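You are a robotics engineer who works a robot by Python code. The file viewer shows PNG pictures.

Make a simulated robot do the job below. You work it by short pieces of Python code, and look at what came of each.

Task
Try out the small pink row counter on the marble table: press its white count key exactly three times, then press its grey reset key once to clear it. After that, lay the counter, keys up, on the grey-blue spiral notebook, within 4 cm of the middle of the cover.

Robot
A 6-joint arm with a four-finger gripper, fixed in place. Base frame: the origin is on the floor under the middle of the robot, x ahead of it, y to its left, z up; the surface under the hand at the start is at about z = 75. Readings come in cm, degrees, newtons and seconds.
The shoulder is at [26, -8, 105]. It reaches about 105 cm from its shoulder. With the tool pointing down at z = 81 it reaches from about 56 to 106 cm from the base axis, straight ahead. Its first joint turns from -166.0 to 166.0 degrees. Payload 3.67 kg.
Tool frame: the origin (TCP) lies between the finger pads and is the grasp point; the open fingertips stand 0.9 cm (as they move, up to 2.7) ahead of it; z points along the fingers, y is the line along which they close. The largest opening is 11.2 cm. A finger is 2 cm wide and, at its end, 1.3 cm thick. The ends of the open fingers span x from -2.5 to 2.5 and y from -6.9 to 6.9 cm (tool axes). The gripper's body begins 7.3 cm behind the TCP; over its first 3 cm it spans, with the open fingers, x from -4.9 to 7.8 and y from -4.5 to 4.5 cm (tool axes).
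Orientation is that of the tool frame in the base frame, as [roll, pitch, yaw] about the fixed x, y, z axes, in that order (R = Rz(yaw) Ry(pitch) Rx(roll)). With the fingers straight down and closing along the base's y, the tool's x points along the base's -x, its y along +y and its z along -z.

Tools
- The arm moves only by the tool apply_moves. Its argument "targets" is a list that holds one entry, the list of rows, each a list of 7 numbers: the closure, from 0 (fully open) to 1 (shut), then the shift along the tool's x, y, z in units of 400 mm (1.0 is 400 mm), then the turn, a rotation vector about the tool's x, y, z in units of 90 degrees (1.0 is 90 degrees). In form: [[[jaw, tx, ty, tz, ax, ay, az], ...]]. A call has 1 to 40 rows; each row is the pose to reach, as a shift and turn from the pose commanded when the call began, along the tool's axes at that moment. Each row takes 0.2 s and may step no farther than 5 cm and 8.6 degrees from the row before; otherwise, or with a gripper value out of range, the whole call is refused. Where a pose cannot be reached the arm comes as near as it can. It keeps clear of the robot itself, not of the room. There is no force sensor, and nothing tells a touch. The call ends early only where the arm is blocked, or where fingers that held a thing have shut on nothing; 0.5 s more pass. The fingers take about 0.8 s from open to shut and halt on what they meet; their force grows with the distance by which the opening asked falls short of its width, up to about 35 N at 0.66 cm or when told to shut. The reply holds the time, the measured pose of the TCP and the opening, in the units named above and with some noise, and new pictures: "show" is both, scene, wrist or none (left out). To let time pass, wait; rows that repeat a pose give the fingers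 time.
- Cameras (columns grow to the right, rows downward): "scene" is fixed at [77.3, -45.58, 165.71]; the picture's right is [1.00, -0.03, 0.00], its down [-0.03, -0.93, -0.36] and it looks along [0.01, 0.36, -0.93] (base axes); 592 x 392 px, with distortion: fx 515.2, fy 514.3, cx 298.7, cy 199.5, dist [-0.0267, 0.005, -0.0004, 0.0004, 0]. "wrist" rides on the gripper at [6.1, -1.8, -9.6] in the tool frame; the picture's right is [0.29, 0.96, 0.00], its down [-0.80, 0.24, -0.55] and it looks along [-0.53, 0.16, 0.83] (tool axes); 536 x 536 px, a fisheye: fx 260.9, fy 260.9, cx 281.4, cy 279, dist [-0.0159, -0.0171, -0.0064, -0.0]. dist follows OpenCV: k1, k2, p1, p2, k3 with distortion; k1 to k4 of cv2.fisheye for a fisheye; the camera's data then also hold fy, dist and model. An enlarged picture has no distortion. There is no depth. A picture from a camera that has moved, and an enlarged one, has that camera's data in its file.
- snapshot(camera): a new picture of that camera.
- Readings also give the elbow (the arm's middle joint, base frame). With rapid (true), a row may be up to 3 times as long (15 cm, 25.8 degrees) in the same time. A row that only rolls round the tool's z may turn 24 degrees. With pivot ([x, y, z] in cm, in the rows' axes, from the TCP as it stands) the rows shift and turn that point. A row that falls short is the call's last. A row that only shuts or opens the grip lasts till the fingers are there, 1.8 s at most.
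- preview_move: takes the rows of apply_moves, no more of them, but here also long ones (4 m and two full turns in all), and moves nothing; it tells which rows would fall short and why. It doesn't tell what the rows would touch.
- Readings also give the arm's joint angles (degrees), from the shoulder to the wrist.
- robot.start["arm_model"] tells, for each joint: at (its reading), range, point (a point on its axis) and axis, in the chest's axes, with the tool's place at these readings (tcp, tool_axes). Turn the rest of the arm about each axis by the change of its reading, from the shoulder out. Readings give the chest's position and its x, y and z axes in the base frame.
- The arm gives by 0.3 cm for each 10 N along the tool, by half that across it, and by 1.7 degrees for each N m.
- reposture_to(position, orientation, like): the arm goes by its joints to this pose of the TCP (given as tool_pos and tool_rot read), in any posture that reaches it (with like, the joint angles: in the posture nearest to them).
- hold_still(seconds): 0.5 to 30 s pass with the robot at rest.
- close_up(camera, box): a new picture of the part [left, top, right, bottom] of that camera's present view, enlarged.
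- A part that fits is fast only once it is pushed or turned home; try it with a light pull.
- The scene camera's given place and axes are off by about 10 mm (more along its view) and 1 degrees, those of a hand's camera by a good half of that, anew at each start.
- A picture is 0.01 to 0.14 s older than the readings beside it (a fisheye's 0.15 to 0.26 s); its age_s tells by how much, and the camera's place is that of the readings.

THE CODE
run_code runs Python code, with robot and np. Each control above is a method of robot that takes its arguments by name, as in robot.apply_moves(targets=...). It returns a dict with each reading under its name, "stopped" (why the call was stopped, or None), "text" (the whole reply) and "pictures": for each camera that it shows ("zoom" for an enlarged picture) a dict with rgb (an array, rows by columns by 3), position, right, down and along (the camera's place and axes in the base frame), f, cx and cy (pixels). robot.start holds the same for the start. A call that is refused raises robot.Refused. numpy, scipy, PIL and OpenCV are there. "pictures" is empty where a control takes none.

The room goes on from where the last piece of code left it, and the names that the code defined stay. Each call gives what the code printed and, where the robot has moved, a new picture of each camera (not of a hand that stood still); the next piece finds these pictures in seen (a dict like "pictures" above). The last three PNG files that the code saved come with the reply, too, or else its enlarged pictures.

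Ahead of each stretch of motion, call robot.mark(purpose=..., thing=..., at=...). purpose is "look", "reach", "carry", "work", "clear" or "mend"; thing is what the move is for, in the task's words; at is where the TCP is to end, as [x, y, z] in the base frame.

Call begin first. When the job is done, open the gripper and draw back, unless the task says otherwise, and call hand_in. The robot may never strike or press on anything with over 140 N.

Request:
begin()

```text
The code runs in /workdir/runs/start0.
time: 0.0
tool_pos: [52.85, -33.11, 100.36]
tool_rot: [179.9, -0.1, -179.9]
gripper_width: 11.2
joint angles: [32.3, 2.7, 0.0, 130.9, 0.0, 46.4, -32.4]
elbow: [31.02, -11.0, 146.99]
chest position: [26.19, -0.1, 104.87]
chest axes: [[1.0, 0.0, -0.0013], [0.0, 1.0, 0.0009], [0.0013, -0.0009, 1.0]]
at 0 s; pictures: scene, wrist
```

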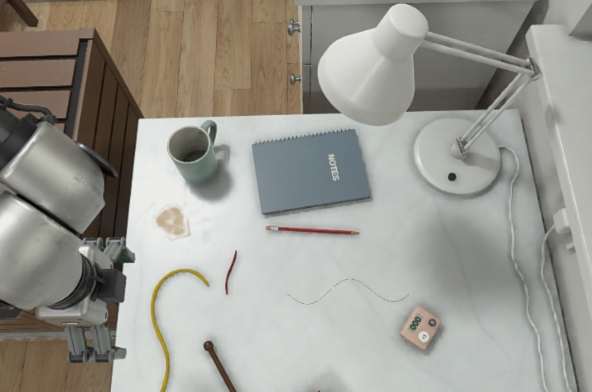

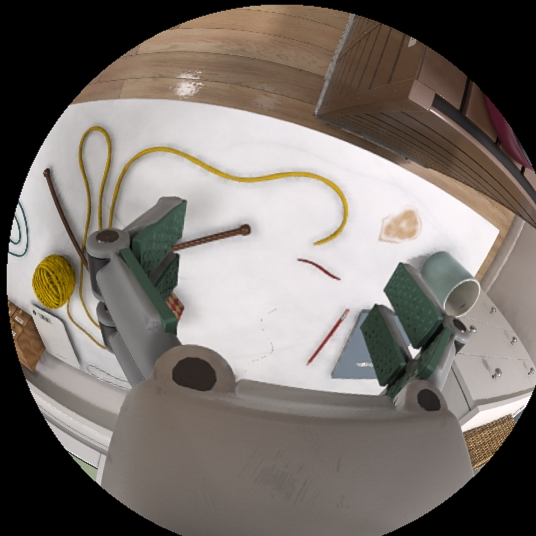

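```python
print(robot.start.keys())
print(robot.start['text'])
print(robot.start['arm_model'])
for k,p in robot.start['pictures'].items():
    print(k,{a:b for a,b in p.items() if a!='rgb'})
r=robot.close_up(camera='scene',box=[380,295,470,360])
z1=r['pictures']['zoom']
print({a:b for a,b in z1.items() if a!='rgb'}, z1['rgb'].shape)
r=robot.close_up(camera='scene',box=[230,110,400,240])
z2=r['pictures']['zoom']
r=robot.close_up(camera='scene',box=[0,210,200,392])
z3=r['pictures']['zoom']
```

```text
dict_keys(['stopped', 'text', 'time', 'tool_pos', 'tool_rot', 'gripper_width', 'joint angles', 'elbow', 'chest position', 'chest axes', 'pictures', 'arm_model'])
time: 0.0
tool_pos: [52.85, -33.11, 100.36]
tool_rot: [179.9, -0.1, -179.9]
gripper_width: 11.2
joint angles: [32.3, 2.7, 0.0, 130.9, 0.0, 46.4, -32.4]
elbow: [31.02, -11.0, 146.99]
chest position: [26.19, -0.1, 104.87]
chest axes: [[1.0, 0.0, -0.0013], [0.0, 1.0, 0.0009], [0.0013, -0.0009, 1.0]]
{'at': [32.35, 2.67, 0.0, 130.95, 0.01, 46.37, -32.35], 'range': [[-164.0, 164.0], [-84.0, 118.0], [0.0, 0.0], [2.0, 147.0], [-164.0, 164.0], [-115.0, 115.0], [-172.0, 172.0]], 'point': [[-0.12, -7.92, -14.88], [-0.14, -7.91, 0.12], [0.35, -8.21, 12.82], [4.86, -11.07, 42.29], [14.56, -17.21, 36.91], [26.53, -32.96, 19.3], [26.54, -32.97, 12.3]], 'axis': [[0.0013, -0.0009, -1.0], [0.535, 0.8448, 0.0], [0.0, 0.0, 0.0], [0.535, 0.8448, 0.0], [0.6125, -0.388, -0.6887], [0.5351, 0.8448, 0.0001], [0.0016, -0.0009, -1.0]], 'slides': [False, False, False, False, False, False, False], 'tcp': [26.57, -32.98, -4.35], 'tool_axes': [[-1.0, 0.0, -0.0016], [0.0, 1.0, -0.0009], [0.0016, -0.0009, -1.0]]}
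scene {'position': array([ 77.3 , -45.58, 165.71]), 'right': array([ 0.9996, -0.0291,  0.    ]), 'down': array([-0.0272, -0.9326, -0.36  ]), 'along': array([ 0.0105,  0.3598, -0.933 ]), 'f': 515.2, 'cx': 298.7, 'cy': 199.5, 'fy': 514.3, 'dist': array([-0.0267,  0.005 , -0.0004,  0.0004,  0.    ]), 'model': 'radial', 'age_s': 0.107}
wrist {'position': array([ 46.77, -34.97, 109.96]), 'right': array([-0.2879,  0.9576,  0.0016]), 'down': array([0.7984, 0.2391, 0.5527]), 'along': array([ 0.5289,  0.1604, -0.8334]), 'f': 260.9, 'cx': 281.4, 'cy': 279.0, 'fy': 260.9, 'dist': array([-0.0159, -0.0171, -0.0064, -0.    ]), 'model': 'fisheye', 'age_s': 0.235}
{'position': array([ 77.3 , -45.58, 165.71]), 'right': array([ 0.9996, -0.0291,  0.    ]), 'down': array([-0.0272, -0.9326, -0.36  ]), 'along': array([ 0.0105,  0.3598, -0.933 ]), 'f': 3072.5, 'cx': -460.2, 'cy': -571.8, 'age_s': 0.107} (393, 592, 3)
at 0 s; pictures: 002_zoom.png, 003_zoom.png, 004_zoom.png
```

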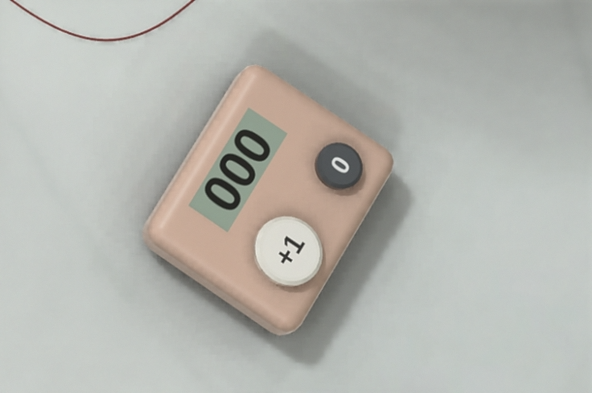

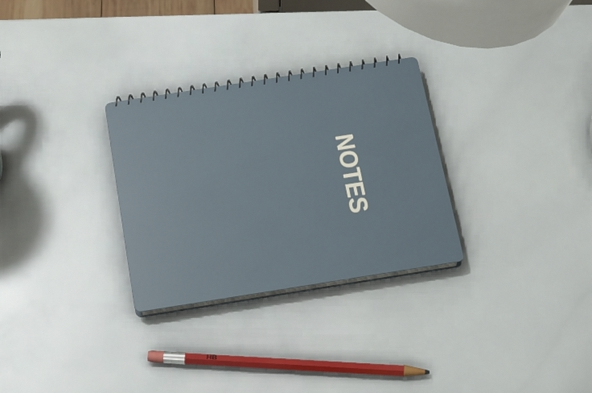

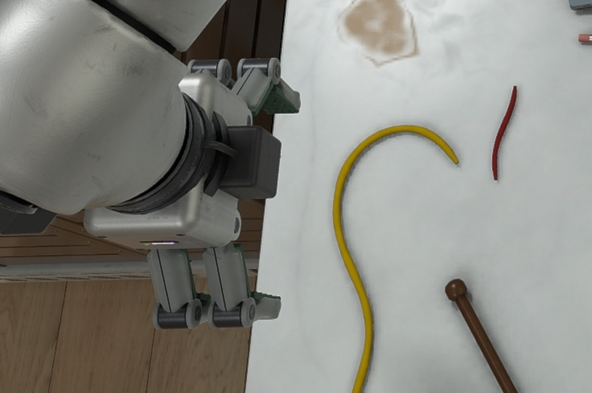

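```python
import cv2
from scipy.spatial.transform import Rotation as Rot
from PIL import Image
def ray(p,u,v):
    if 'dist' in p and p.get('model')=='fisheye':
        K=np.array([[p['f'],0,p['cx']],[0,p.get('fy',p['f']),p['cy']],[0,0,1]])
        x=(u-p['cx'])/p['f']; y=(v-p['cy'])/p.get('fy',p['f'])
        td=np.hypot(x,y); t=td; k=p['dist']
        for i in range(30):
            t=td/(1+k[0]*t**2+k[1]*t**4+k[2]*t**6+k[3]*t**8)
        d=np.array([np.sin(t)*x/td,np.sin(t)*y/td,np.cos(t)])
    elif 'dist' in p:
        K=np.array([[p['f'],0,p['cx']],[0,p.get('fy',p['f']),p['cy']],[0,0,1]])
        q=cv2.undistortPoints(np.array([[[u,v]]],float),K,np.array(p['dist']))[0,0]
        d=np.array([q[0],q[1],1])
    else:
        d=np.array([(u-p['cx'])/p['f'],(v-p['cy'])/p['f'],1])
    w=d[0]*np.array(p['right'])+d[1]*np.array(p['down'])+d[2]*np.array(p['along'])
    return np.array(p['position'],float),w/np.linalg.norm(w)
def onz(p,u,v,z):
    o,d=ray(p,u,v); return o+d*(z-o[2])/d[2]
def tri(rs):
    A=np.zeros((3,3));b=np.zeros(3)
    for o,d in rs:
        M=np.eye(3)-np.outer(d,d);A+=M;b+=M@o
    x=np.linalg.solve(A,b)
    return x,[np.linalg.norm((np.eye(3)-np.outer(d,d))@(x-o)) for o,d in rs]
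np.set_printoptions(precision=2,suppress=True)
for z in (76.5,77):
    print(z,[onz(z1,*q,z) for q in [(288,250),(339,165),(250,62),(398,155),(290,338),(142,238)]])
nb=[onz(z2,*q,76) for q in [(105,103),(417,57),(463,262),(136,314)]]
print(nb,np.mean(nb,0))
S=robot.start['pictures']['scene'];W=robot.start['pictures']['wrist']
for a,b in [((208,346),(245,230)),((208,286),(315,244)),((236,251),(340,279)),((227,294),(298,260)),((266,228),(348,310)),((359,233),(308,364))]:
    print(tri([ray(S,*a),ray(W,*b)]))
r=robot.close_up(camera='wrist',box=[70,170,250,350]);w1=r['pictures']['zoom']
r=robot.close_up(camera='wrist',box=[330,240,500,410]);w2=r['pictures']['zoom']
r=robot.close_up(camera='scene',box=[300,0,592,210]);z4=r['pictures']['zoom']
```

```text
76.5 [array([ 98.68, -36.63,  76.5 ]), array([100.4 , -34.33,  76.5 ]), array([ 98.2 , -31.35,  76.5 ]), array([102.12, -34.1 ,  76.5 ]), array([ 98.45, -39.01,  76.5 ]), array([ 94.59, -36.18,  76.5 ])]
77 [array([ 98.56, -36.68,  77.  ]), array([100.27, -34.39,  77.  ]), array([ 98.08, -31.43,  77.  ]), array([101.98, -34.16,  77.  ]), array([ 98.34, -39.05,  77.  ]), array([ 94.5 , -36.23,  77.  ])]
[array([69.48,  0.87, 76.  ]), array([89.88,  3.65, 76.  ]), array([ 91.75, -10.83,  76.  ]), array([ 71.43, -13.66,  76.  ])] [80.64 -4.99 76.  ]
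(array([ 62.17, -36.37,  74.96]), [np.float64(0.6046021667801844), np.float64(0.6046021667801841)])
(array([ 61.61, -25.88,  74.8 ]), [np.float64(0.678022312536529), np.float64(0.6780223125365198)])
(array([ 66.42, -19.59,  74.71]), [np.float64(0.640298523022176), np.float64(0.6402985230221856)])
(array([ 65.04, -27.39,  74.61]), [np.float64(0.6589806556501727), np.float64(0.6589806556501777)])
(array([ 71.93, -15.5 ,  75.05]), [np.float64(0.5938115289990707), np.float64(0.5938115289990632)])
(array([ 89.22, -16.68,  74.3 ]), [np.float64(0.6334473089093697), np.float64(0.6334473089093765)])
at 0 s; pictures: 005_zoom.png, 006_zoom.png, 007_zoom.png
```

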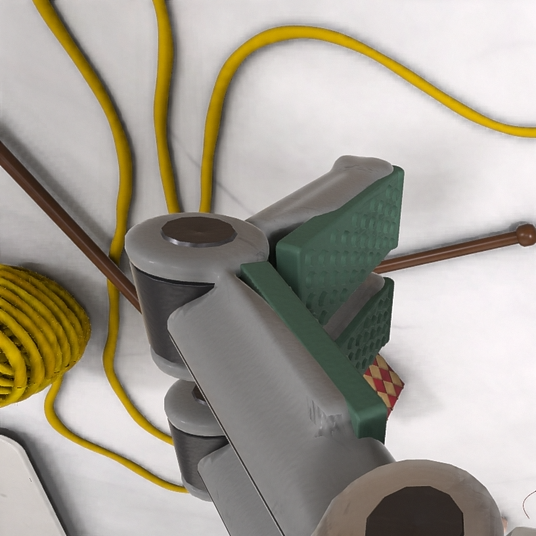

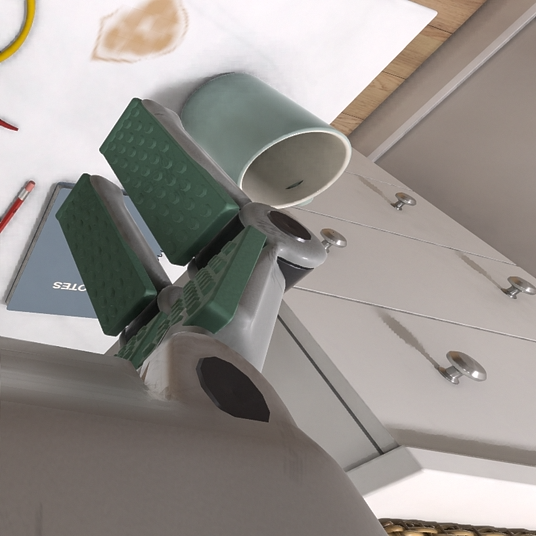

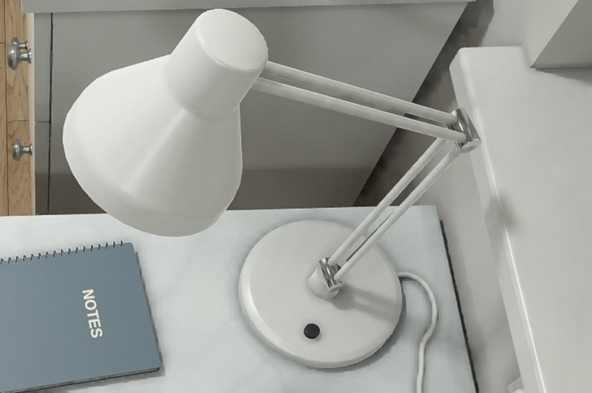

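```python
def Rof(h,a):
    return Rot.from_euler('z',h,degrees=True).as_matrix()@Rot.from_euler('y',-a,degrees=True).as_matrix()@np.diag([-1.,1,-1])
def Rm(r): return Rot.from_euler('xyz',r['tool_rot'],degrees=True).as_matrix()
cmd={'p':np.array(robot.start['tool_pos'],float),'R':Rm(robot.start),'j':0.0}
def rows_of(poses):
    out=[]
    for p,R,j in poses:
        d=cmd['R'].T@(np.array(p)-cmd['p'])/40
        w=Rot.from_matrix(cmd['R'].T@R).as_rotvec(degrees=True)/90
        out.append([float(j),*map(float,d),*map(float,w)])
    return out
def ease(n):
    t=np.arange(1,n+1)/n
    return 0.5-0.5*np.cos(np.pi*t)
def path(p1,R1=None,j1=None,n=10,ctrl=None,start=None,jspan=(0,1),rspan=(0,1)):
    p0,R0,j0=start if start else (cmd['p'],cmd['R'],cmd['j'])
    R1=R0 if R1 is None else R1; j1=j0 if j1 is None else j1
    w=Rot.from_matrix(R0.T@R1).as_rotvec()
    P=[np.array(p0,float)]+[np.array(c,float) for c in (ctrl or [])]+[np.array(p1,float)]
    out=[]
    for s in ease(n):
        Q=P
        while len(Q)>1: Q=[a*(1-s)+b*s for a,b in zip(Q,Q[1:])]
        sj=np.clip((s-jspan[0])/(jspan[1]-jspan[0]),0,1); sr=np.clip((s-rspan[0])/(rspan[1]-rspan[0]),0,1)
        out.append((Q[0],R0@Rot.from_rotvec(w*sr).as_matrix(),j0+(j1-j0)*sj))
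    return out
log=[]
def go(poses,show='none'):
    r=robot.apply_moves(targets=[rows_of(poses)],show=show)
    cmd['p'],cmd['R'],cmd['j']=np.array(poses[-1][0]),poses[-1][1],poses[-1][2]
    print(r['text']); print('stopped',r['stopped'],'cmd',cmd['p'],'err',np.array(r['tool_pos'])-cmd['p'],Rot.from_matrix(cmd['R'].T@Rm(r)).as_rotvec(degrees=True))
    log.append(r); return r
Rp=Rof(-36,15)
tip=np.array([2.2,0,2.7])
key0=np.array([98.6,-36.7,77.0])
pA=key0+np.array([-9,1.5,11])-Rp@tip
print(pA, key0-Rp@tip)
PA=path(pA,Rp,1.0,n=14)
print(robot.preview_move(targets=[rows_of(PA+[(key0+[0,0,3]-Rp@tip,Rp,1),(key0-Rp@tip,Rp,1),(np.array([100.4,-34.3,77])-Rp@tip,Rp,1),(np.array([98,-35,85]),Rp,1)])])['text'])
```

```text
[ 90.75 -36.04  91.18] [ 99.75 -37.54  80.18]
every row is in reach
at 0 s; pictures: scene, wrist
```

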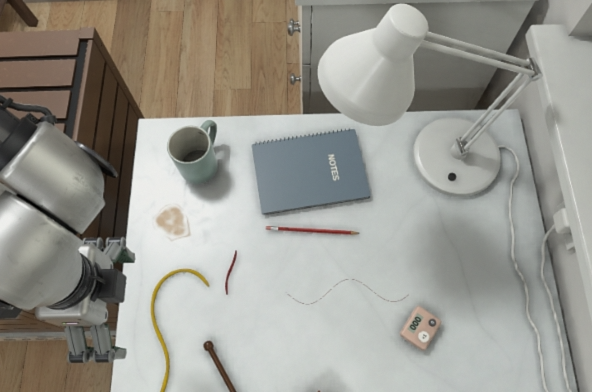

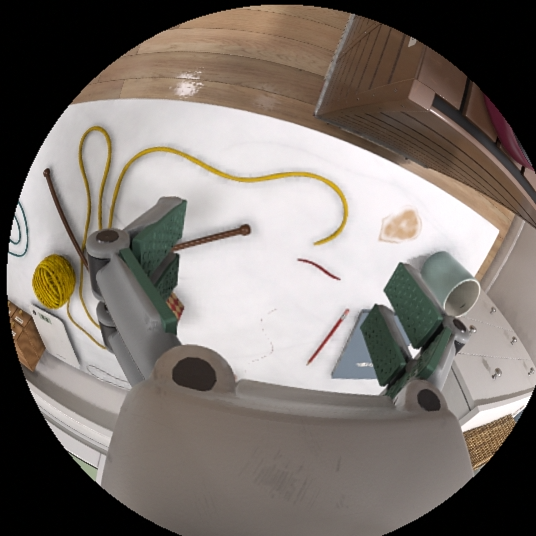

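```python
pA=key0+np.array([-4.5,0.5,10.5])-Rp@tip
robot.mark(purpose='reach',thing='white count key of the pink row counter',at=[float(x) for x in key0+[0,0,1]-Rp@tip])
rA=go(path(pA,Rp,1.0,n=16,ctrl=[(cmd['p']+pA)/2+[3,0,4]]),show='both')
WA=rA['pictures']['wrist'];SA=rA['pictures']['scene']
def proj(p,X):
    d=np.array(X,float)-p['position']; c=np.array([d@p['right'],d@p['down'],d@p['along']])
    if p.get('model')=='fisheye':
        rr=np.hypot(c[0],c[1]);t=np.arctan2(rr,c[2]);k=p['dist']
        td=t*(1+k[0]*t**2+k[1]*t**4+k[2]*t**6+k[3]*t**8)
        return np.array([p['cx']+p['f']*td*c[0]/rr,p['cy']+p['f']*td*c[1]/rr])
    return np.array([p['cx']+p['f']*c[0]/c[2],p['cy']+p['f']*c[1]/c[2]])
def zoom(cam,c,h):
    r=robot.close_up(camera=cam,box=[int(round(x)) for x in (c[0]-h,c[1]-h,c[0]+h,c[1]+h)])
    z=r['pictures']['zoom']; z['tool_pos']=r.get('tool_pos'); z['tool_rot']=r.get('tool_rot'); return z
c=proj(WA,[98.2,-35.3,76.5]);print(c)
zA=zoom('wrist',c,55)
zAt=zoom('wrist',proj(WA,cmd['p']+Rp@tip),55)
print(zA['tool_pos'],zA['tool_rot'],zA['position'],zAt['position'])
```

```text
time: 3.7
tool_pos: [95.15, -37.15, 90.68]
tool_rot: [-180.0, 15.0, 143.9]
gripper_width: 0.01
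joint angles: [15.9, 48.4, 0.0, 74.6, -7.6, 43.0, 25.2]
elbow: [59.2, -17.39, 130.15]
joints allow a turn about the tool's z of: [140.0, -190.0]
chest position: [26.34, -0.13, 104.99]
chest axes: [[1.0, 0.0, -0.0018], [0.0, 1.0, 0.001], [0.0018, -0.001, 1.0]]
stopped None cmd [ 95.25 -37.04  90.68] err [-0.1  -0.11  0.  ] [0.03 0.   0.1 ]
[321.5  182.07]
None None [ 87.32 -33.54  98.43] [ 87.32 -33.54  98.43]
at 4 s; pictures: scene, wrist, 011_zoom.png, 012_zoom.png
```

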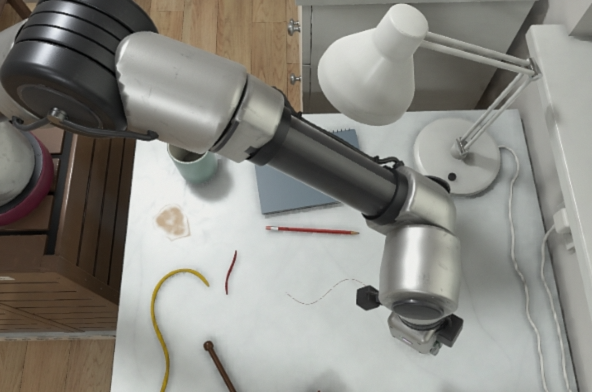

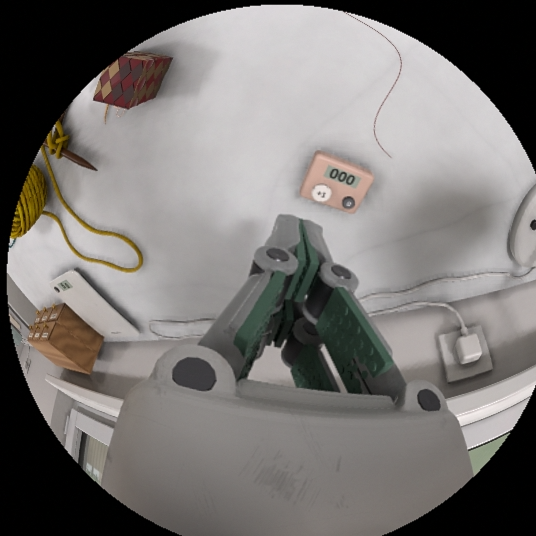

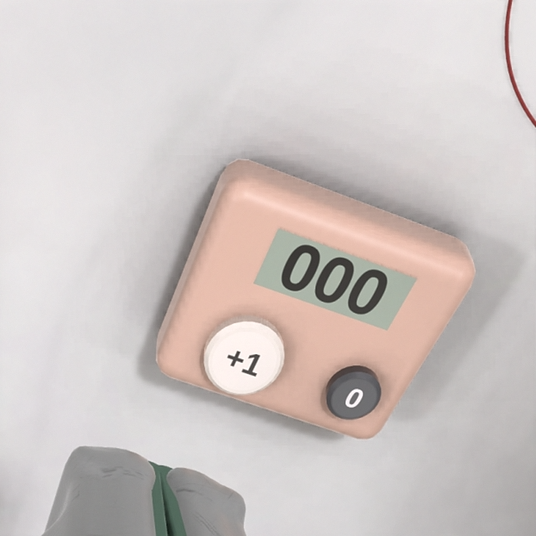

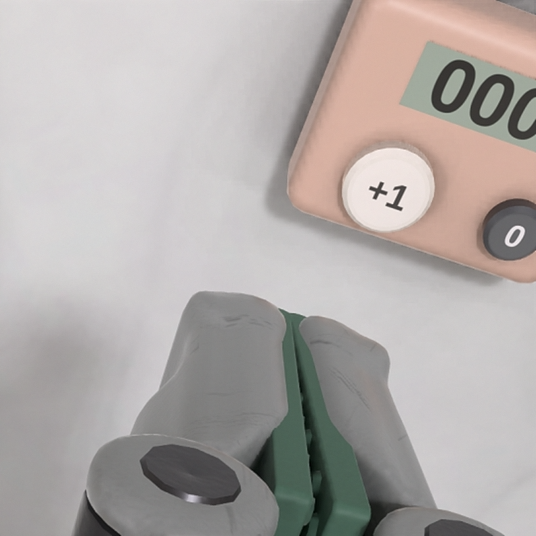

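```python
zA1=zoom('wrist',(338,182),45)
zA2=zoom('wrist',(380,90),85)
zA3=zoom('wrist',(100,130),90)
```

```text
at 4 s; pictures: 014_zoom.png, 015_zoom.png, 016_zoom.png
```

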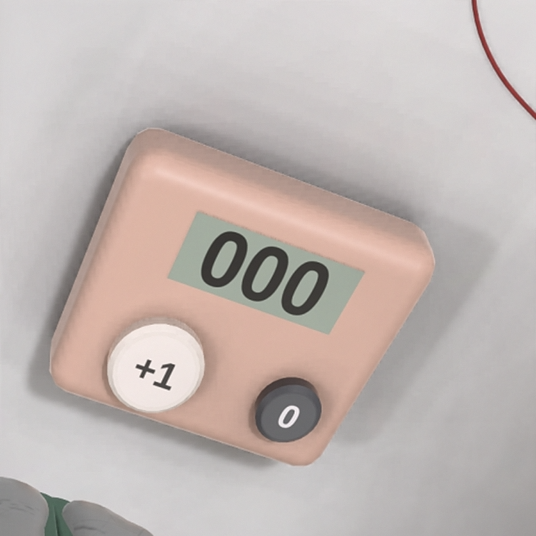

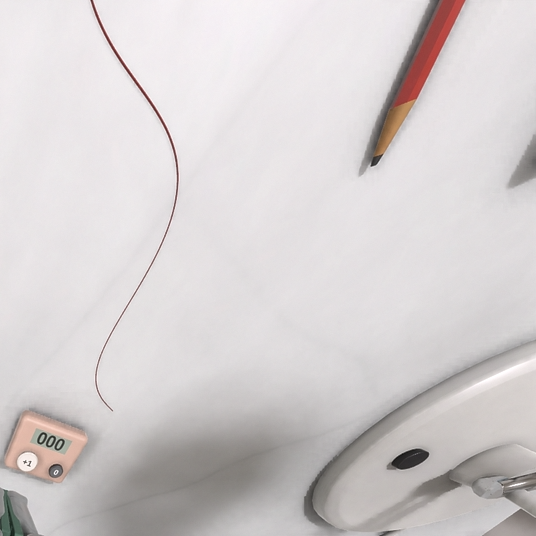

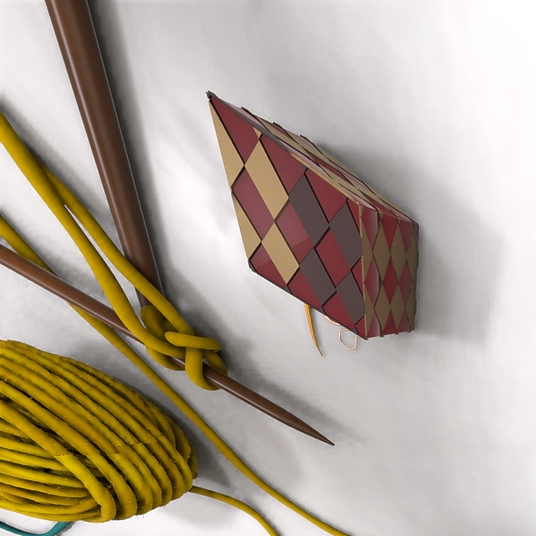

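```python
zA4=zoom('wrist',(305,270),70)
zA5=zoom('wrist',(305,340),150)
zS5=robot.close_up(camera='scene',box=[190,215,380,365])['pictures']['zoom']
```

```text
at 4 s; pictures: 017_zoom.png, 018_zoom.png, 019_zoom.png
```

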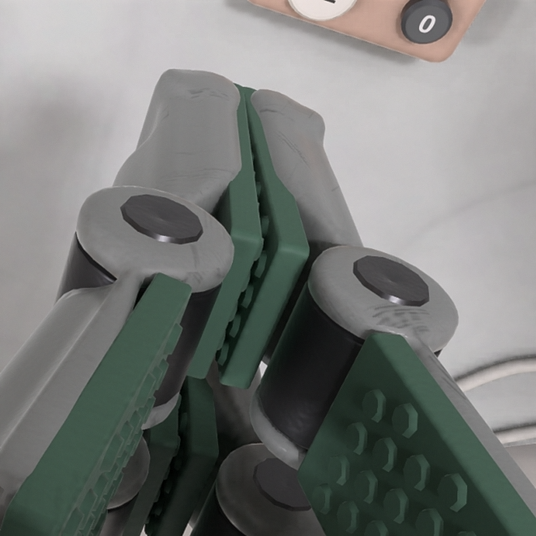

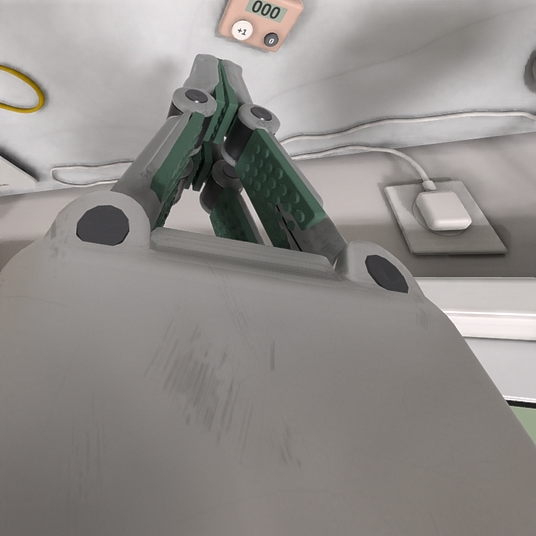

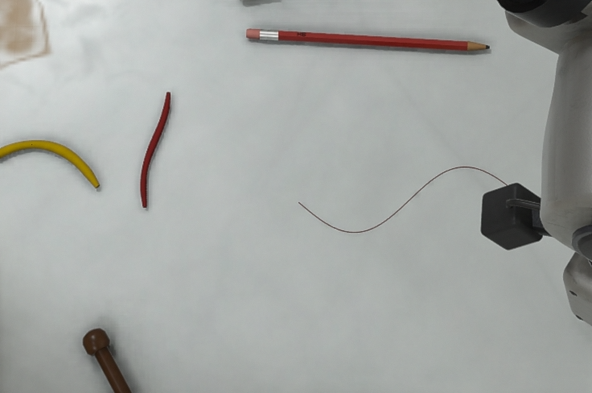

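```python
from scipy.optimize import least_squares
pose0=(np.array(robot.start['tool_pos']),Rm(robot.start)); poseA=(np.array(rA['tool_pos']),Rm(rA))
obs=[]
def add(name,pic,uv,pose=None,px=1.2):
    o,d=ray(pic,*uv); obs.append((name,o,d,pose,max(px/pic['f'],0.0012 if pose is not None else 0.0005)))
add('knob',zS5,(96,342));add('knob',w1,(526,235),pose0)
add('yel',zS5,(98,187));add('yel',W,(315,244),pose0)
add('r1',zS5,(168,93));add('r1',w2,(18,128),pose0)
add('r2',zS5,(145,208));add('r2',W,(298,260),pose0)
add('er',zS5,(247,34));add('er',w2,(31,182),pose0,2)
add('pt',zS5,(490,47));add('pt',W,(308,364),pose0);add('pt',zA2,(373,165),poseA)
add('th',S,(408,295));add('th',zA2,(113,410),poseA)
add('sw',z4,(312,331));add('sw',zA2,(411,459),poseA,2)
for n,a,b in [('d1',(189,206),(197,211)),('d2',(249,108),(365,270)),('d3',(287,133),(330,334)),('d4',(227,232),(167,278)),('wk',(289,251),(156,369)),('gk',(340,165),(288,414))]:
    add(n,z1,a);add(n,zA1,b,poseA)
add('n4',z2,(136,314));add('n4',w2,(57,182),pose0,2)
add('n3',z2,(463,262));add('n3',w2,(6,309),pose0,2)
flat={'yel':0.25,'r1':0.2,'r2':0.2,'er':0.38,'pt':0.38,'th':0.03}
def corr(x,o,d,pose):
    if pose is None: return o+x[0:3],Rot.from_rotvec(x[3:6]).apply(d)
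    R=pose[1]; return o+R@x[6:9],R@Rot.from_rotvec(x[9:12]).apply(R.T@d)
seam=[(ray(zAt,290,313),poseA)]
def solve():
    names=sorted({o[0] for o in obs})
    X0=[tri([(o[1],o[2]) for o in obs if o[0]==n])[0] for n in names]
    def f(x):
        P=dict(zip(names,x[13:].reshape(-1,3)));res=[]
        for n,o,d,pose,s in obs:
            o,d=corr(x,o,d,pose);v=P[n]-o;v/=np.linalg.norm(v);res+=list(np.cross(v,d)/s)
        res+=list(x[0:3]/np.array([0.7,0.7,1.2]))+list(x[3:6]/np.radians(0.7))+list(x[6:9]/0.4)+list(x[9:12]/np.radians(0.4))+[(x[12]-75)/0.5]
        res+=[(P[n][2]-x[12]-h)/0.08 for n,h in flat.items()]
        for (o,d),pose in seam:
            o,d=corr(x,o,d,pose);o=pose[1].T@(o-pose[0]);d=pose[1].T@d
            q=o+d*(2.6-o[2])/d[2];res.append(q[1]/0.05)
        return np.array(res)
    s=least_squares(f,np.r_[np.zeros(12),75,np.ravel(X0)])
    C=np.linalg.inv(s.jac.T@s.jac);sd=np.sqrt(np.diag(C));x=s.x
    print('cost',s.cost,'scene',x[:3],np.degrees(x[3:6]),'wrist',x[6:9],sd[6:9],np.degrees(x[9:12]),'table',x[12],sd[12])
    P=dict(zip(names,x[13:].reshape(-1,3)))
    for i,n in enumerate(names):print(n,P[n],sd[13+3*i:16+3*i])
    return x,P
X,P=solve()
def toolray(pic,uv,pose):
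    o,d=corr(X,*ray(pic,*uv),pose);return pose[1].T@(o-pose[0]),pose[1].T@d
for uv in [(290,313),(197,293),(385,347)]:
    o,d=toolray(zAt,uv,poseA);print(uv,[o+d*(z-o[2])/d[2] for z in (2.3,2.7)])
for uv in [(403,168),(398,245),(392,280),(388,340)]:
    o,d=toolray(w1,uv,pose0);print(uv,o+d*(-5.6-o[1])/d[1])
for uv in [(136,98),(100,150),(86,174),(55,216)]:
    o,d=toolray(w2,uv,pose0);print(uv,o+d*(5.6-o[1])/d[1])
```

```text
cost 5.781136416491669 scene [0.06 0.14 0.78] [ 0.28 -0.12 -0.23] wrist [ 0.02 -0.57 -0.31] [0.33 0.11 0.29] [ 0.05 -0.35  0.03] table 74.49854711005149 0.37235402545944396
d1 [ 96.5  -34.73  76.47] [0.33 0.21 0.59]
d2 [ 98.56 -32.01  76.39] [0.35 0.23 0.56]
d3 [ 99.52 -32.79  76.61] [0.35 0.23 0.52]
d4 [ 97.46 -35.51  76.64] [0.32 0.22 0.55]
er [ 72.45 -15.16  74.88] [0.39 0.25 0.38]
gk [100.86 -33.8   76.87] [0.34 0.23 0.49]
knob [ 62.38 -36.31  75.65] [0.32 0.18 0.45]
n3 [92.34 -9.83 75.77] [0.41 0.35 0.61]
n4 [ 71.7  -12.35  74.85] [0.4  0.29 0.54]
pt [ 89.82 -16.68  74.86] [0.37 0.26 0.38]
r1 [ 66.78 -19.28  74.69] [0.38 0.23 0.38]
r2 [ 65.33 -27.39  74.71] [0.35 0.21 0.38]
sw [108.11  -6.71  76.83] [0.51 0.46 0.75]
th [ 97.82 -28.38  74.53] [0.35 0.25 0.38]
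wk [ 99.12 -36.11  76.81] [0.32 0.22 0.5 ]
yel [ 62.04 -25.82  74.74] [0.36 0.21 0.38]
(290, 313) [array([ 2.  , -0.05,  2.3 ]), array([1.86, 0.02, 2.7 ])]
(197, 293) [array([ 1.92, -1.12,  2.3 ]), array([ 1.78, -1.08,  2.7 ])]
(385, 347) [array([1.93, 1.13, 2.3 ]), array([1.79, 1.24, 2.7 ])]
(403, 168) [ 1.99 -5.6   0.9 ]
(398, 245) [ 0.05 -5.6   0.98]
(392, 280) [-0.8  -5.6   0.71]
(388, 340) [-2.72 -5.6   0.75]
(136, 98) [1.71 5.6  1.39]
(100, 150) [-0.32  5.6   1.45]
(86, 174) [-1.27  5.6   1.37]
(55, 216) [-3.43  5.6   1.52]
at 4 s; pictures: none, as the robot has not moved
```

```python
fobs=[]
def addf(fn,pic,uv,pose,s=0.004):
    o,d=ray(pic,*uv);fobs.append((fn,o,d,pose,s))
# g: 0 half open,1 ztip,2 xo,3 xi,4 capx,5 open y,6 open z,7 closed y,8 closed z,9 kx,10 ky,11 kz,12 closed tip z
for uv,fn in [((403,168),lambda g:(g[2],-g[0],g[1])),((398,245),lambda g:(g[3],-g[0],g[1])),((392,280),lambda g:(-g[3],-g[0],g[1])),((388,340),lambda g:(-g[2],-g[0],g[1])),((198,231),lambda g:(g[4],-g[5],g[6]))]: addf(fn,w1,uv,pose0)
for uv,fn in [((136,98),lambda g:(g[2],g[0],g[1])),((100,150),lambda g:(g[3],g[0],g[1])),((86,174),lambda g:(-g[3],g[0],g[1])),((55,216),lambda g:(-g[2],g[0],g[1])),((290,226),lambda g:(g[4],g[5],g[6]))]: addf(fn,w2,uv,pose0)
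addf(lambda g:(g[4],-g[7],g[8]),zA4,(162,219),poseA);addf(lambda g:(g[4],g[7],g[8]),zA4,(391,281),poseA)
addf(lambda g:(g[9],-g[10],g[11]),zA5,(103,225),poseA,0.006);addf(lambda g:(g[9],g[10],g[11]),zA5,(387,273),poseA,0.006)
addf(lambda g:(g[2],0,g[12]),zAt,(291,312),poseA)
def solve(verbose=None):
    names=sorted({o[0] for o in obs})
    X0=[tri([(o[1],o[2]) for o in obs if o[0]==n])[0] for n in names]
    def f(x):
        g=x[13:26];P=dict(zip(names,x[26:].reshape(-1,3)));res=[]
        for n,o,d,pose,s in obs:
            o,d=corr(x,o,d,pose);v=P[n]-o;v/=np.linalg.norm(v);res+=list(np.cross(v,d)/s)
        for fn,o,d,pose,s in fobs:
            o,d=corr(x,o,d,pose);v=pose[0]+pose[1]@np.array(fn(g))-o;v/=np.linalg.norm(v);res+=list(np.cross(v,d)/s)
        res+=list(x[0:3]/np.array([0.7,0.7,1.2]))+list(x[3:6]/np.radians(0.7))+list(x[6:9]/0.45)+list(x[9:12]/np.radians(0.5))+[(x[12]-75)/0.6]
        res+=[(P[n][2]-x[12]-h)/0.08 for n,h in flat.items()]
        res+=[(P[n][2]-P['d1'][2])/0.02 for n in ('d2','d3','d4')]
        res+=[(g[0]-5.62)/0.08,(g[1]-0.9)/0.1,(g[2]-2.45)/0.08,(g[3]-0.5)/0.08,(np.hypot(g[5]-g[10],g[6]-g[11])-np.hypot(g[7]-g[10],g[8]-g[11]))/0.03,(g[12]-g[8]-g[1]+g[6])/0.08]
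        return np.array(res)
    s=least_squares(f,np.r_[np.zeros(12),75,[5.6,.9,2.5,.5,2.5,6.5,-3.5,1.3,-2,3,3.5,-8,2.6],np.ravel(X0)])
    C=np.linalg.inv(s.jac.T@s.jac);sd=np.sqrt(np.diag(C));x=s.x
    print('cost',s.cost,'scene',x[:3],np.degrees(x[3:6]),'wrist',x[6:9],sd[6:9],np.degrees(x[9:12]),'table',x[12],sd[12]);print('g',x[13:26],sd[13:26])
    P=dict(zip(names,x[26:].reshape(-1,3)))
    for i,n in enumerate(names):
        if verbose is None or n in verbose: print(n,P[n],sd[26+3*i:29+3*i])
    return x,P
X,P=solve()
```

```text
cost 18.141213530214156 scene [-0.08  0.21  1.25] [0.55 0.17 0.13] wrist [ 0.58 -0.68 -0.62] [0.1  0.07 0.15] [-0.56 -0.05 -0.61] table 74.65251871778273 0.26250456020321067
g [ 5.6   0.92  2.48  0.5   2.68  6.73 -4.01  1.19 -2.51  2.75  2.73 -7.74
  2.41] [0.06 0.1  0.04 0.03 0.08 0.13 0.14 0.04 0.15 0.12 0.07 0.14 0.13]
d1 [ 95.83 -34.12  76.87] [0.2  0.08 0.4 ]
d2 [ 97.82 -31.4   76.87] [0.23 0.09 0.4 ]
d3 [ 98.88 -32.14  76.88] [0.24 0.08 0.4 ]
d4 [ 96.86 -34.88  76.88] [0.21 0.08 0.4 ]
er [ 71.62 -14.53  75.04] [0.19 0.18 0.27]
gk [100.22 -33.14  77.13] [0.24 0.08 0.37]
knob [ 61.65 -35.88  75.85] [0.17 0.12 0.34]
n3 [91.57 -9.06 75.91] [0.22 0.28 0.53]
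n4 [ 70.84 -11.72  75.07] [0.19 0.23 0.45]
pt [ 89.06 -15.98  75.01] [0.18 0.17 0.27]
r1 [ 65.95 -18.7   74.85] [0.18 0.16 0.27]
r2 [ 64.54 -26.88  74.86] [0.18 0.15 0.27]
sw [107.29  -5.96  77.19] [0.37 0.38 0.65]
th [ 97.2  -27.72  74.69] [0.19 0.16 0.27]
wk [ 98.5  -35.46  77.1 ] [0.22 0.09 0.37]
yel [ 61.23 -25.33  74.9 ] [0.19 0.16 0.27]
at 4 s; pictures: none, as the robot has not moved
```

```python
tip=np.array([2.35,0,2.5])
pB=P['wk']+[0,0,2.0]-Rp@tip+[0.1,0.1,0]
rB=go(path(pB,n=7,ctrl=[pB+[0,0,3]]),show='both')
poseB=(np.array(rB['tool_pos']),Rm(rB));WB=rB['pictures']['wrist']
zB=zoom('wrist',(325,200),75)
zB2=zoom('wrist',(400,150),80)
zB3=zoom('wrist',(90,150),80)
```

```text
time: 6.4
tool_pos: [99.82, -36.32, 82.32]
tool_rot: [-180.0, 15.0, 143.9]
gripper_width: 0.01
joint angles: [14.4, 60.3, 0.0, 64.1, -8.4, 41.8, 27.3]
elbow: [63.57, -17.62, 122.45]
joints allow a turn about the tool's z of: [140.0, -200.0]
chest position: [26.35, -0.14, 104.98]
chest axes: [[1.0, 0.0, -0.0019], [0.0, 1.0, 0.001], [0.0019, -0.001, 1.0]]
stopped None cmd [ 99.91 -36.31  82.12] err [-0.09 -0.01  0.2 ] [0.03 0.   0.1 ]
at 6 s; pictures: scene, wrist, 021_zoom.png, 022_zoom.png, 023_zoom.png
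```

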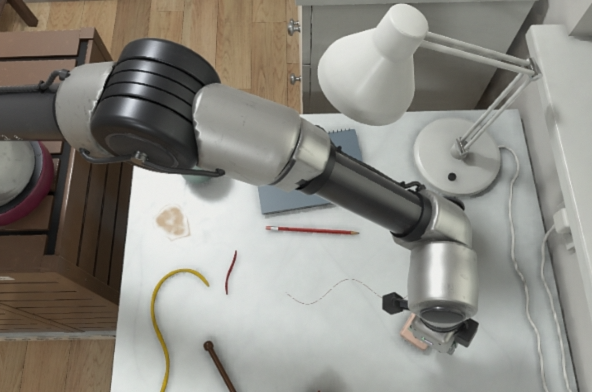

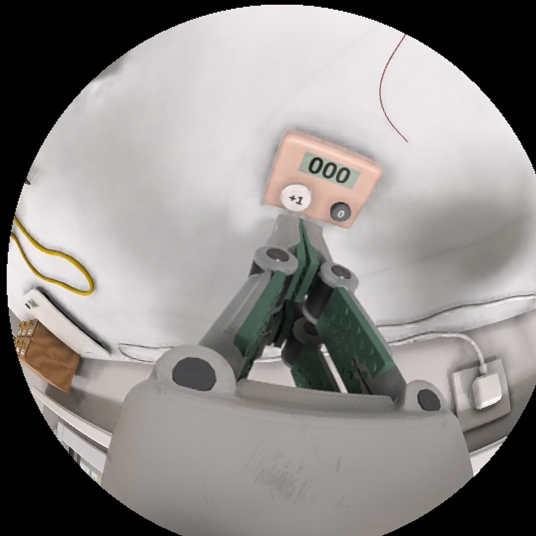

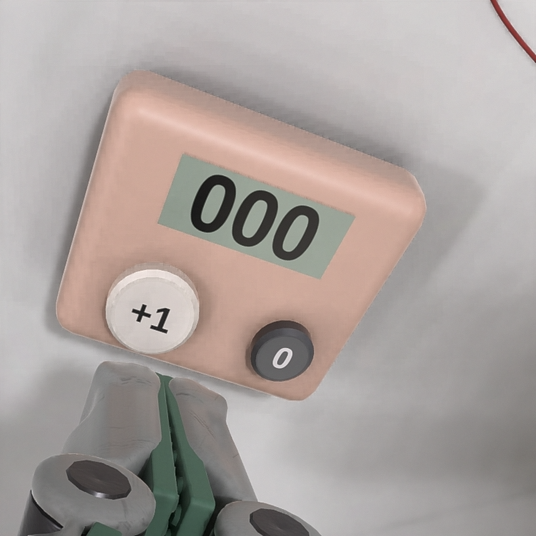

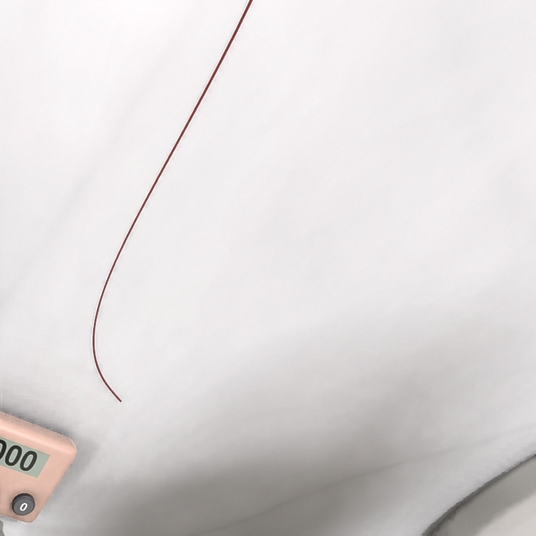

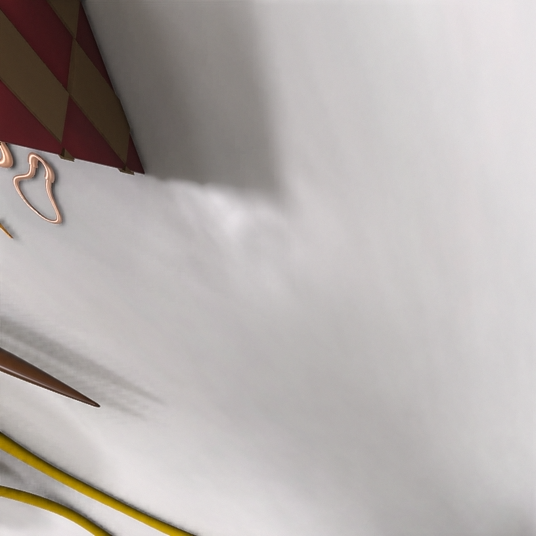

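```python
for n,b in [('d1',(182,153)),('d2',(356,215)),('d3',(321,280)),('d4',(157,224)),('wk',(151,314)),('gk',(282,355))]:
    add(n,zB,b,poseB)
add('th',zB2,(121,401),poseB)
add('nt',zA3,(334,445),poseA,2);add('nt',zB3,(100,406),poseB,2)
X,P=solve()
print('tip now',poseB[0]+poseB[1]@np.array([X[15],0,X[25]]))
print(WB['position'],zB['position'],poseB[0]+poseB[1]@np.array([6.1,-1.8,-9.6]))
print(WA['position'],zA['position'],poseA[0]+poseA[1]@np.array([6.1,-1.8,-9.6]))
def conz(pic,uv,pose,z):
    o,d=corr(X,*ray(pic,*uv),pose);return o+d*(z-o[2])/d[2]
for uv in [(106,312),(197,316),(151,270),(151,353)]:print(conz(zB,uv,poseB,P['wk'][2]))
zB4=zoom('wrist',(315,210),44)
```

```text
cost 32.05561924232714 scene [-0.15  0.23  0.72] [0.48 0.17 0.46] wrist [ 0.43 -0.53 -0.67] [0.08 0.05 0.15] [ 0.11  0.57 -0.67] table 74.28267289788162 0.24786230423602176
g [ 5.57  0.92  2.47  0.5   2.69  6.55 -4.17  1.16 -2.66  2.82  2.59 -7.86
  2.42] [0.06 0.1  0.04 0.03 0.07 0.12 0.14 0.03 0.15 0.08 0.05 0.14 0.13]
d1 [ 95.55 -34.16  77.1 ] [0.13 0.05 0.24]
d2 [ 97.5  -31.48  77.1 ] [0.15 0.05 0.24]
d3 [ 98.54 -32.22  77.1 ] [0.15 0.05 0.24]
d4 [ 96.58 -34.91  77.1 ] [0.14 0.06 0.24]
er [ 71.38 -14.72  74.66] [0.16 0.14 0.26]
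gk [ 99.92 -33.19  77.2 ] [0.17 0.05 0.25]
knob [ 61.55 -36.09  75.48] [0.13 0.09 0.33]
n3 [91.33 -9.01 75.17] [0.2  0.21 0.48]
n4 [ 70.59 -11.86  74.56] [0.16 0.19 0.44]
nt [ 86.38 -57.53  76.84] [0.21 0.89 0.65]
pt [ 88.84 -16.01  74.65] [0.16 0.12 0.25]
r1 [ 65.74 -18.91  74.47] [0.15 0.12 0.25]
r2 [ 64.39 -27.07  74.49] [0.14 0.12 0.26]
sw [106.9   -6.05  77.01] [0.34 0.37 0.65]
th [ 97.12 -27.66  74.32] [0.16 0.1  0.26]
wk [ 98.19 -35.49  77.29] [0.15 0.06 0.24]
yel [ 61.07 -25.53  74.53] [0.15 0.13 0.26]
tip now [ 98.4  -35.29  79.34]
[ 91.88 -32.77  90.06] [ 91.88 -32.77  90.06] [ 91.99 -32.84  90.01]
[ 87.32 -33.54  98.43] [ 87.32 -33.54  98.43] [ 87.32 -33.67  98.37]
[ 97.87 -36.35  77.29]
[ 98.48 -34.64  77.29]
[ 97.3  -35.24  77.29]
[ 99.03 -35.76  77.29]
at 6 s; pictures: 025_zoom.png
```

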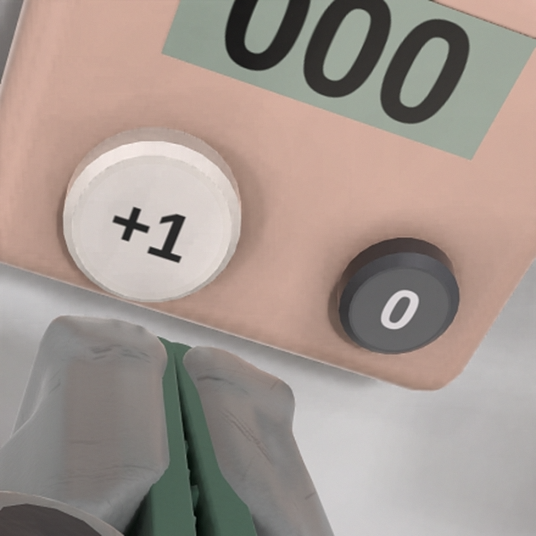

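```python
from scipy.ndimage import map_coordinates
def quad(pic,cs):
    im=pic['rgb'].astype(float); ch=cv2.GaussianBlur(im[...,0]*1.0-im[...,1]*0.5,(0,0),0.8)
    cs=np.array(cs,float);L=[]
    for a,b in zip(cs,np.roll(cs,-1,0)):
        t=(b-a)/np.linalg.norm(b-a);n=np.array([-t[1],t[0]])
        if n@(a-cs.mean(0))<0:n=-n
        pts=[]
        for s in np.linspace(.08,.92,40):
            q=a+(b-a)*s;k=np.linspace(-3,3,61)
            v=map_coordinates(ch,[(q[1]+k*n[1]),(q[0]+k*n[0])],order=3)
            g=np.gradient(v);g=np.clip(g-0.5*g.max(),0,None);pts.append(q+n*(g@k)/g.sum())
        vx,vy,x0,y0=cv2.fitLine(np.array(pts,np.float32),cv2.DIST_HUBER,0,.01,.01).ravel()
        L.append(np.cross([x0,y0,1],[x0+vx,y0+vy,1]))
    out=[np.cross(L[i-1],L[i]) for i in range(4)]
    return [o[:2]/o[2] for o in out]
def cen(pic,c,r,dark):
    g=pic['rgb'].astype(float).mean(2);yy,xx=np.mgrid[:g.shape[0],:g.shape[1]];m=np.hypot(xx-c[0],yy-c[1])<r
    v=(np.median(g[m])-g)*(1 if dark else -1);w=np.clip(v-0.25*v[m].max(),0,None)*m
    return np.array([(w*xx).sum(),(w*yy).sum()])/w.sum()
obs[:]=[o for o in obs if o[0] not in('d1','d2','d3','d4','wk','gk')]
for pic,pose,cs,wk,gk in [(z1,None,[(189,206),(249,108),(287,133),(227,232)],((290,250),23),((340,165),14)),(zA1,poseA,[(197,211),(365,270),(330,334),(167,278)],((156,372),30),((288,416),19)),(zB,poseB,[(182,153),(356,215),(321,280),(157,224)],((151,316),29),((282,357),18))]:
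    q=quad(pic,cs);a=cen(pic,*wk,True);b=cen(pic,*gk,False);print(q,a,b)
    for n,uv in zip(('d1','d2','d3','d4','wk','gk'),q+[a,b]):
        o,d=ray(pic,*uv);obs.append((n,o,d,pose,0.4/pic['f']))
def solve(verbose=None):
    names=sorted({o[0] for o in obs})
    ids=[]
    for o in obs:
        if o[3] is not None and id(o[3]) not in ids: ids.append(id(o[3]))
    X0=[tri([(o[1],o[2]) for o in obs if o[0]==n])[0] for n in names];N=26+3*len(names)
    def f(x):
        g=x[13:26];P=dict(zip(names,x[26:N].reshape(-1,3)));E=dict(zip(ids,x[N:].reshape(-1,6)));res=[]
        for n,o,d,pose,s in obs:
            o,d=corr(x,o,d,pose)
            if pose is not None: e=E[id(pose)];o=o+e[:3];d=d+np.cross(e[3:],d)
            v=P[n]-o;v/=np.linalg.norm(v);res+=list(np.cross(v,d)/s)
        for e in E.values(): res+=list(e[:3]/0.06)+list(e[3:]/np.radians(0.12))
        for fn,o,d,pose,s in fobs:
            d=Rot.from_rotvec(x[9:12]).apply(pose[1].T@d);o=np.array([6.1,-1.8,-9.6])+x[6:9];v=np.array(fn(g))-o;v/=np.linalg.norm(v);res+=list(np.cross(v,d)/s)
        res+=list(x[0:3]/np.array([0.7,0.7,1.2]))+list(x[3:6]/np.radians(0.7))+list(x[6:9]/0.45)+list(x[9:12]/np.radians(0.5))+[(x[12]-75)/0.6]
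        res+=[(P[n][2]-x[12]-h)/0.08 for n,h in flat.items()]
        res+=[(P[n][2]-P['d1'][2])/0.02 for n in ('d2','d3','d4')]
        res+=[(g[0]-5.62)/0.08,(g[1]-0.9)/0.1,(g[2]-2.45)/0.08,(g[3]-0.5)/0.08,(np.hypot(g[5]-g[10],g[6]-g[11])-np.hypot(g[7]-g[10],g[8]-g[11]))/0.03,(g[12]-g[8]-g[1]+g[6])/0.08]
        return np.array(res)
    s=least_squares(f,np.r_[np.zeros(12),75,[5.6,.9,2.5,.5,2.5,6.5,-3.5,1.3,-2,3,3.5,-8,2.6],np.ravel(X0),np.zeros(6*len(ids))],x_scale='jac')
    C=np.linalg.inv(s.jac.T@s.jac);sd=np.sqrt(np.diag(C));x=s.x
    print('cost',s.cost,'scene',x[:3],np.degrees(x[3:6]),'wrist',x[6:9],sd[6:9],np.degrees(x[9:12]),'table',x[12],sd[12]);print('g',x[13:26],sd[13:26])
    print('E',x[N:].reshape(-1,6)*[1,1,1,57.3,57.3,57.3])
    P=dict(zip(names,x[26:N].reshape(-1,3)))
    for i,n in enumerate(names):
        if verbose is None or n in verbose: print(n,P[n],sd[26+3*i:29+3*i])
    return x,P
X,P=solve()
print('tip now',poseB[0]+poseB[1]@np.array([X[15],0,X[25]]))
```

```text
[array([188.42, 205.43]), array([248.01, 106.83]), array([287.13, 132.96]), array([227.11, 231.82])] [290.48 248.81] [339.92 164.48]
[array([196.85, 210.32]), array([364.75, 271.5 ]), array([328.25, 334.45]), array([166.41, 277.55])] [157.15 373.25] [288.44 416.11]
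[array([182.11, 152.78]), array([355.53, 215.87]), array([319.57, 279.17]), array([156.71, 223.  ])] [153.02 317.19] [282.19 357.48]
cost 11.984357440532618 scene [-0.05  0.32  0.79] [0.44 0.18 0.13] wrist [ 0.55 -0.58 -0.57] [0.09 0.07 0.16] [-0.2  -0.01 -0.47] table 74.62149897341615 0.2737413812598868
g [ 5.56  0.92  2.46  0.5   2.55  6.81 -3.83  1.2  -2.28  2.59  2.76 -7.57
  2.46] [0.07 0.1  0.04 0.03 0.07 0.13 0.14 0.04 0.15 0.11 0.07 0.14 0.13]
E [[ 0.01  0.    0.01  0.02 -0.05 -0.02]
 [-0.06 -0.01 -0.   -0.01  0.11  0.05]
 [ 0.05  0.   -0.    0.01 -0.05 -0.02]]
d1 [ 95.74 -34.2   76.76] [0.13 0.07 0.19]
d2 [ 97.76 -31.48  76.76] [0.14 0.07 0.19]
d3 [ 98.8  -32.25  76.76] [0.14 0.08 0.19]
d4 [ 96.78 -34.97  76.76] [0.14 0.07 0.19]
er [ 71.66 -14.76  75.  ] [0.18 0.17 0.28]
gk [100.11 -33.23  77.11] [0.15 0.08 0.19]
knob [ 61.73 -36.    75.78] [0.17 0.11 0.35]
n3 [91.51 -9.33 75.88] [0.2  0.26 0.53]
n4 [ 70.88 -11.95  75.  ] [0.18 0.22 0.46]
nt [ 86.4  -57.76  76.55] [0.22 0.93 0.69]
pt [ 89.01 -16.19  74.99] [0.17 0.16 0.28]
r1 [ 66.01 -18.91  74.81] [0.18 0.15 0.28]
r2 [ 64.61 -27.03  74.83] [0.18 0.14 0.28]
sw [107.18  -6.18  77.02] [0.34 0.36 0.64]
th [ 97.12 -27.8   74.66] [0.18 0.13 0.28]
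wk [ 98.43 -35.52  77.14] [0.14 0.08 0.18]
yel [ 61.31 -25.49  74.87] [0.18 0.15 0.28]
tip now [ 98.41 -35.29  79.3 ]
at 6 s; pictures: none, as the robot has not moved
```

```python
pW=np.array([cmd['p'][0]-0.1,cmd['p'][1]-0.17,79.65])
robot.mark(purpose='work',thing='white count key',at=[float(x) for x in pW])
def zs(p,hs): return [(p+[0,0,h],Rp,1.0) for h in hs]
r=go(zs(pW,[1.9,1.1,0.55,0.2,0,0,0.6,1.3,1.6]),show='wrist')
zC=zoom('wrist',(325,205),75)
```

```text
time: 8.7
tool_pos: [99.73, -36.66, 81.39]
tool_rot: [-180.0, 15.0, 143.9]
gripper_width: 0.01
joint angles: [14.6, 60.9, 0.0, 64.2, -8.4, 41.0, 27.2]
elbow: [63.79, -17.88, 122.13]
joints allow a turn about the tool's z of: [140.0, -200.0]
chest position: [26.35, -0.14, 104.98]
chest axes: [[1.0, 0.0, -0.0019], [0.0, 1.0, 0.001], [0.0019, -0.001, 1.0]]
stopped None cmd [ 99.81 -36.48  81.25] err [-0.08 -0.18  0.14] [0.03 0.   0.1 ]
at 9 s; pictures: scene, wrist, 027_zoom.png
```

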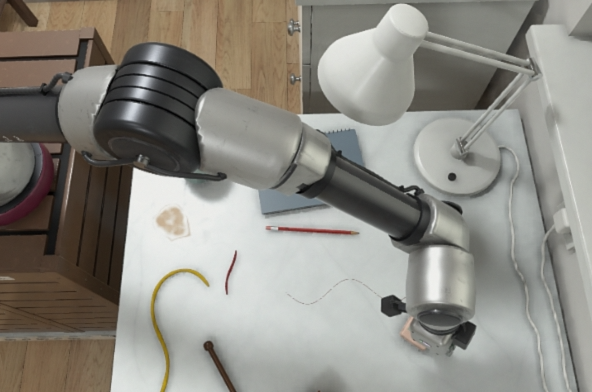

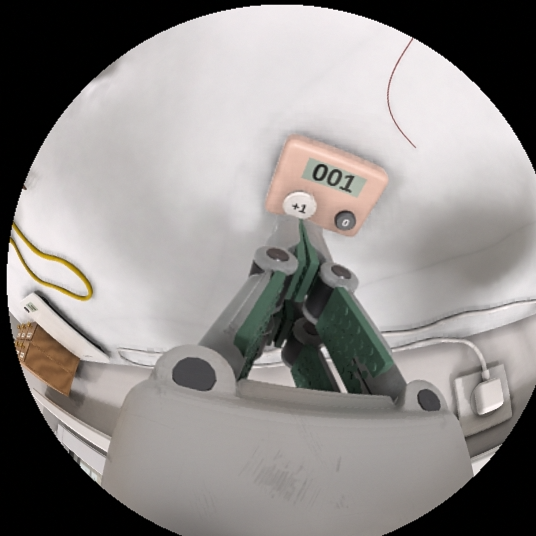

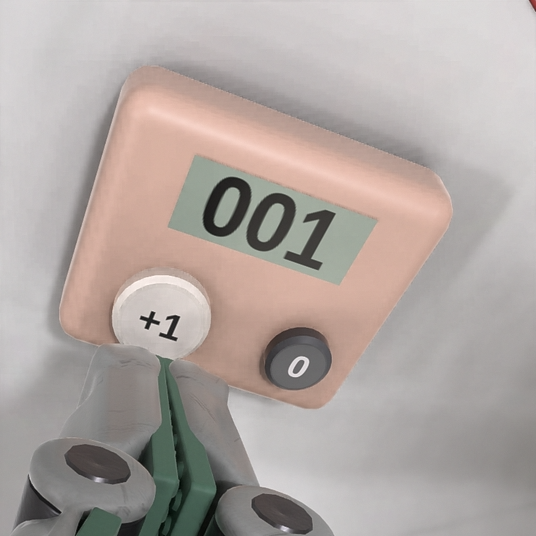

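```python
stroke=[1.1,0.55,0.2,0,0,0.6,1.3,1.6]
rD=go(zs(pW,stroke*2),show='wrist');poseD=(np.array(rD['tool_pos']),Rm(rD))
zD=zoom('wrist',(325,205),75)
a=cen(zD,(160,324),30,True);b=cen(zD,(298,366),19,False)
print(a,b,conz(zD,a,poseD,77.13),conz(zD,b,poseD,77.13),'tip',poseD[0]+poseD[1]@np.array([X[15],0,X[25]]))
```

```text
time: 12.2
tool_pos: [99.61, -36.59, 81.43]
tool_rot: [-180.0, 15.1, 143.9]
gripper_width: 0.01
joint angles: [14.6, 60.8, 0.0, 64.5, -8.4, 40.8, 27.2]
elbow: [63.65, -17.77, 122.23]
joints allow a turn about the tool's z of: [140.0, -200.0]
chest position: [26.35, -0.14, 104.98]
chest axes: [[1.0, 0.0, -0.0019], [0.0, 1.0, 0.001], [0.0019, -0.001, 1.0]]
stopped None cmd [ 99.81 -36.48  81.25] err [-0.2  -0.11  0.18] [ 0.03 -0.1   0.1 ]
[160.13 336.25] [298.53 375.6 ] [ 98.67 -35.71  77.13] [100.33 -33.34  77.13] tip [ 98.21 -35.57  78.41]
at 12 s; pictures: scene, wrist, 030_zoom.png
```

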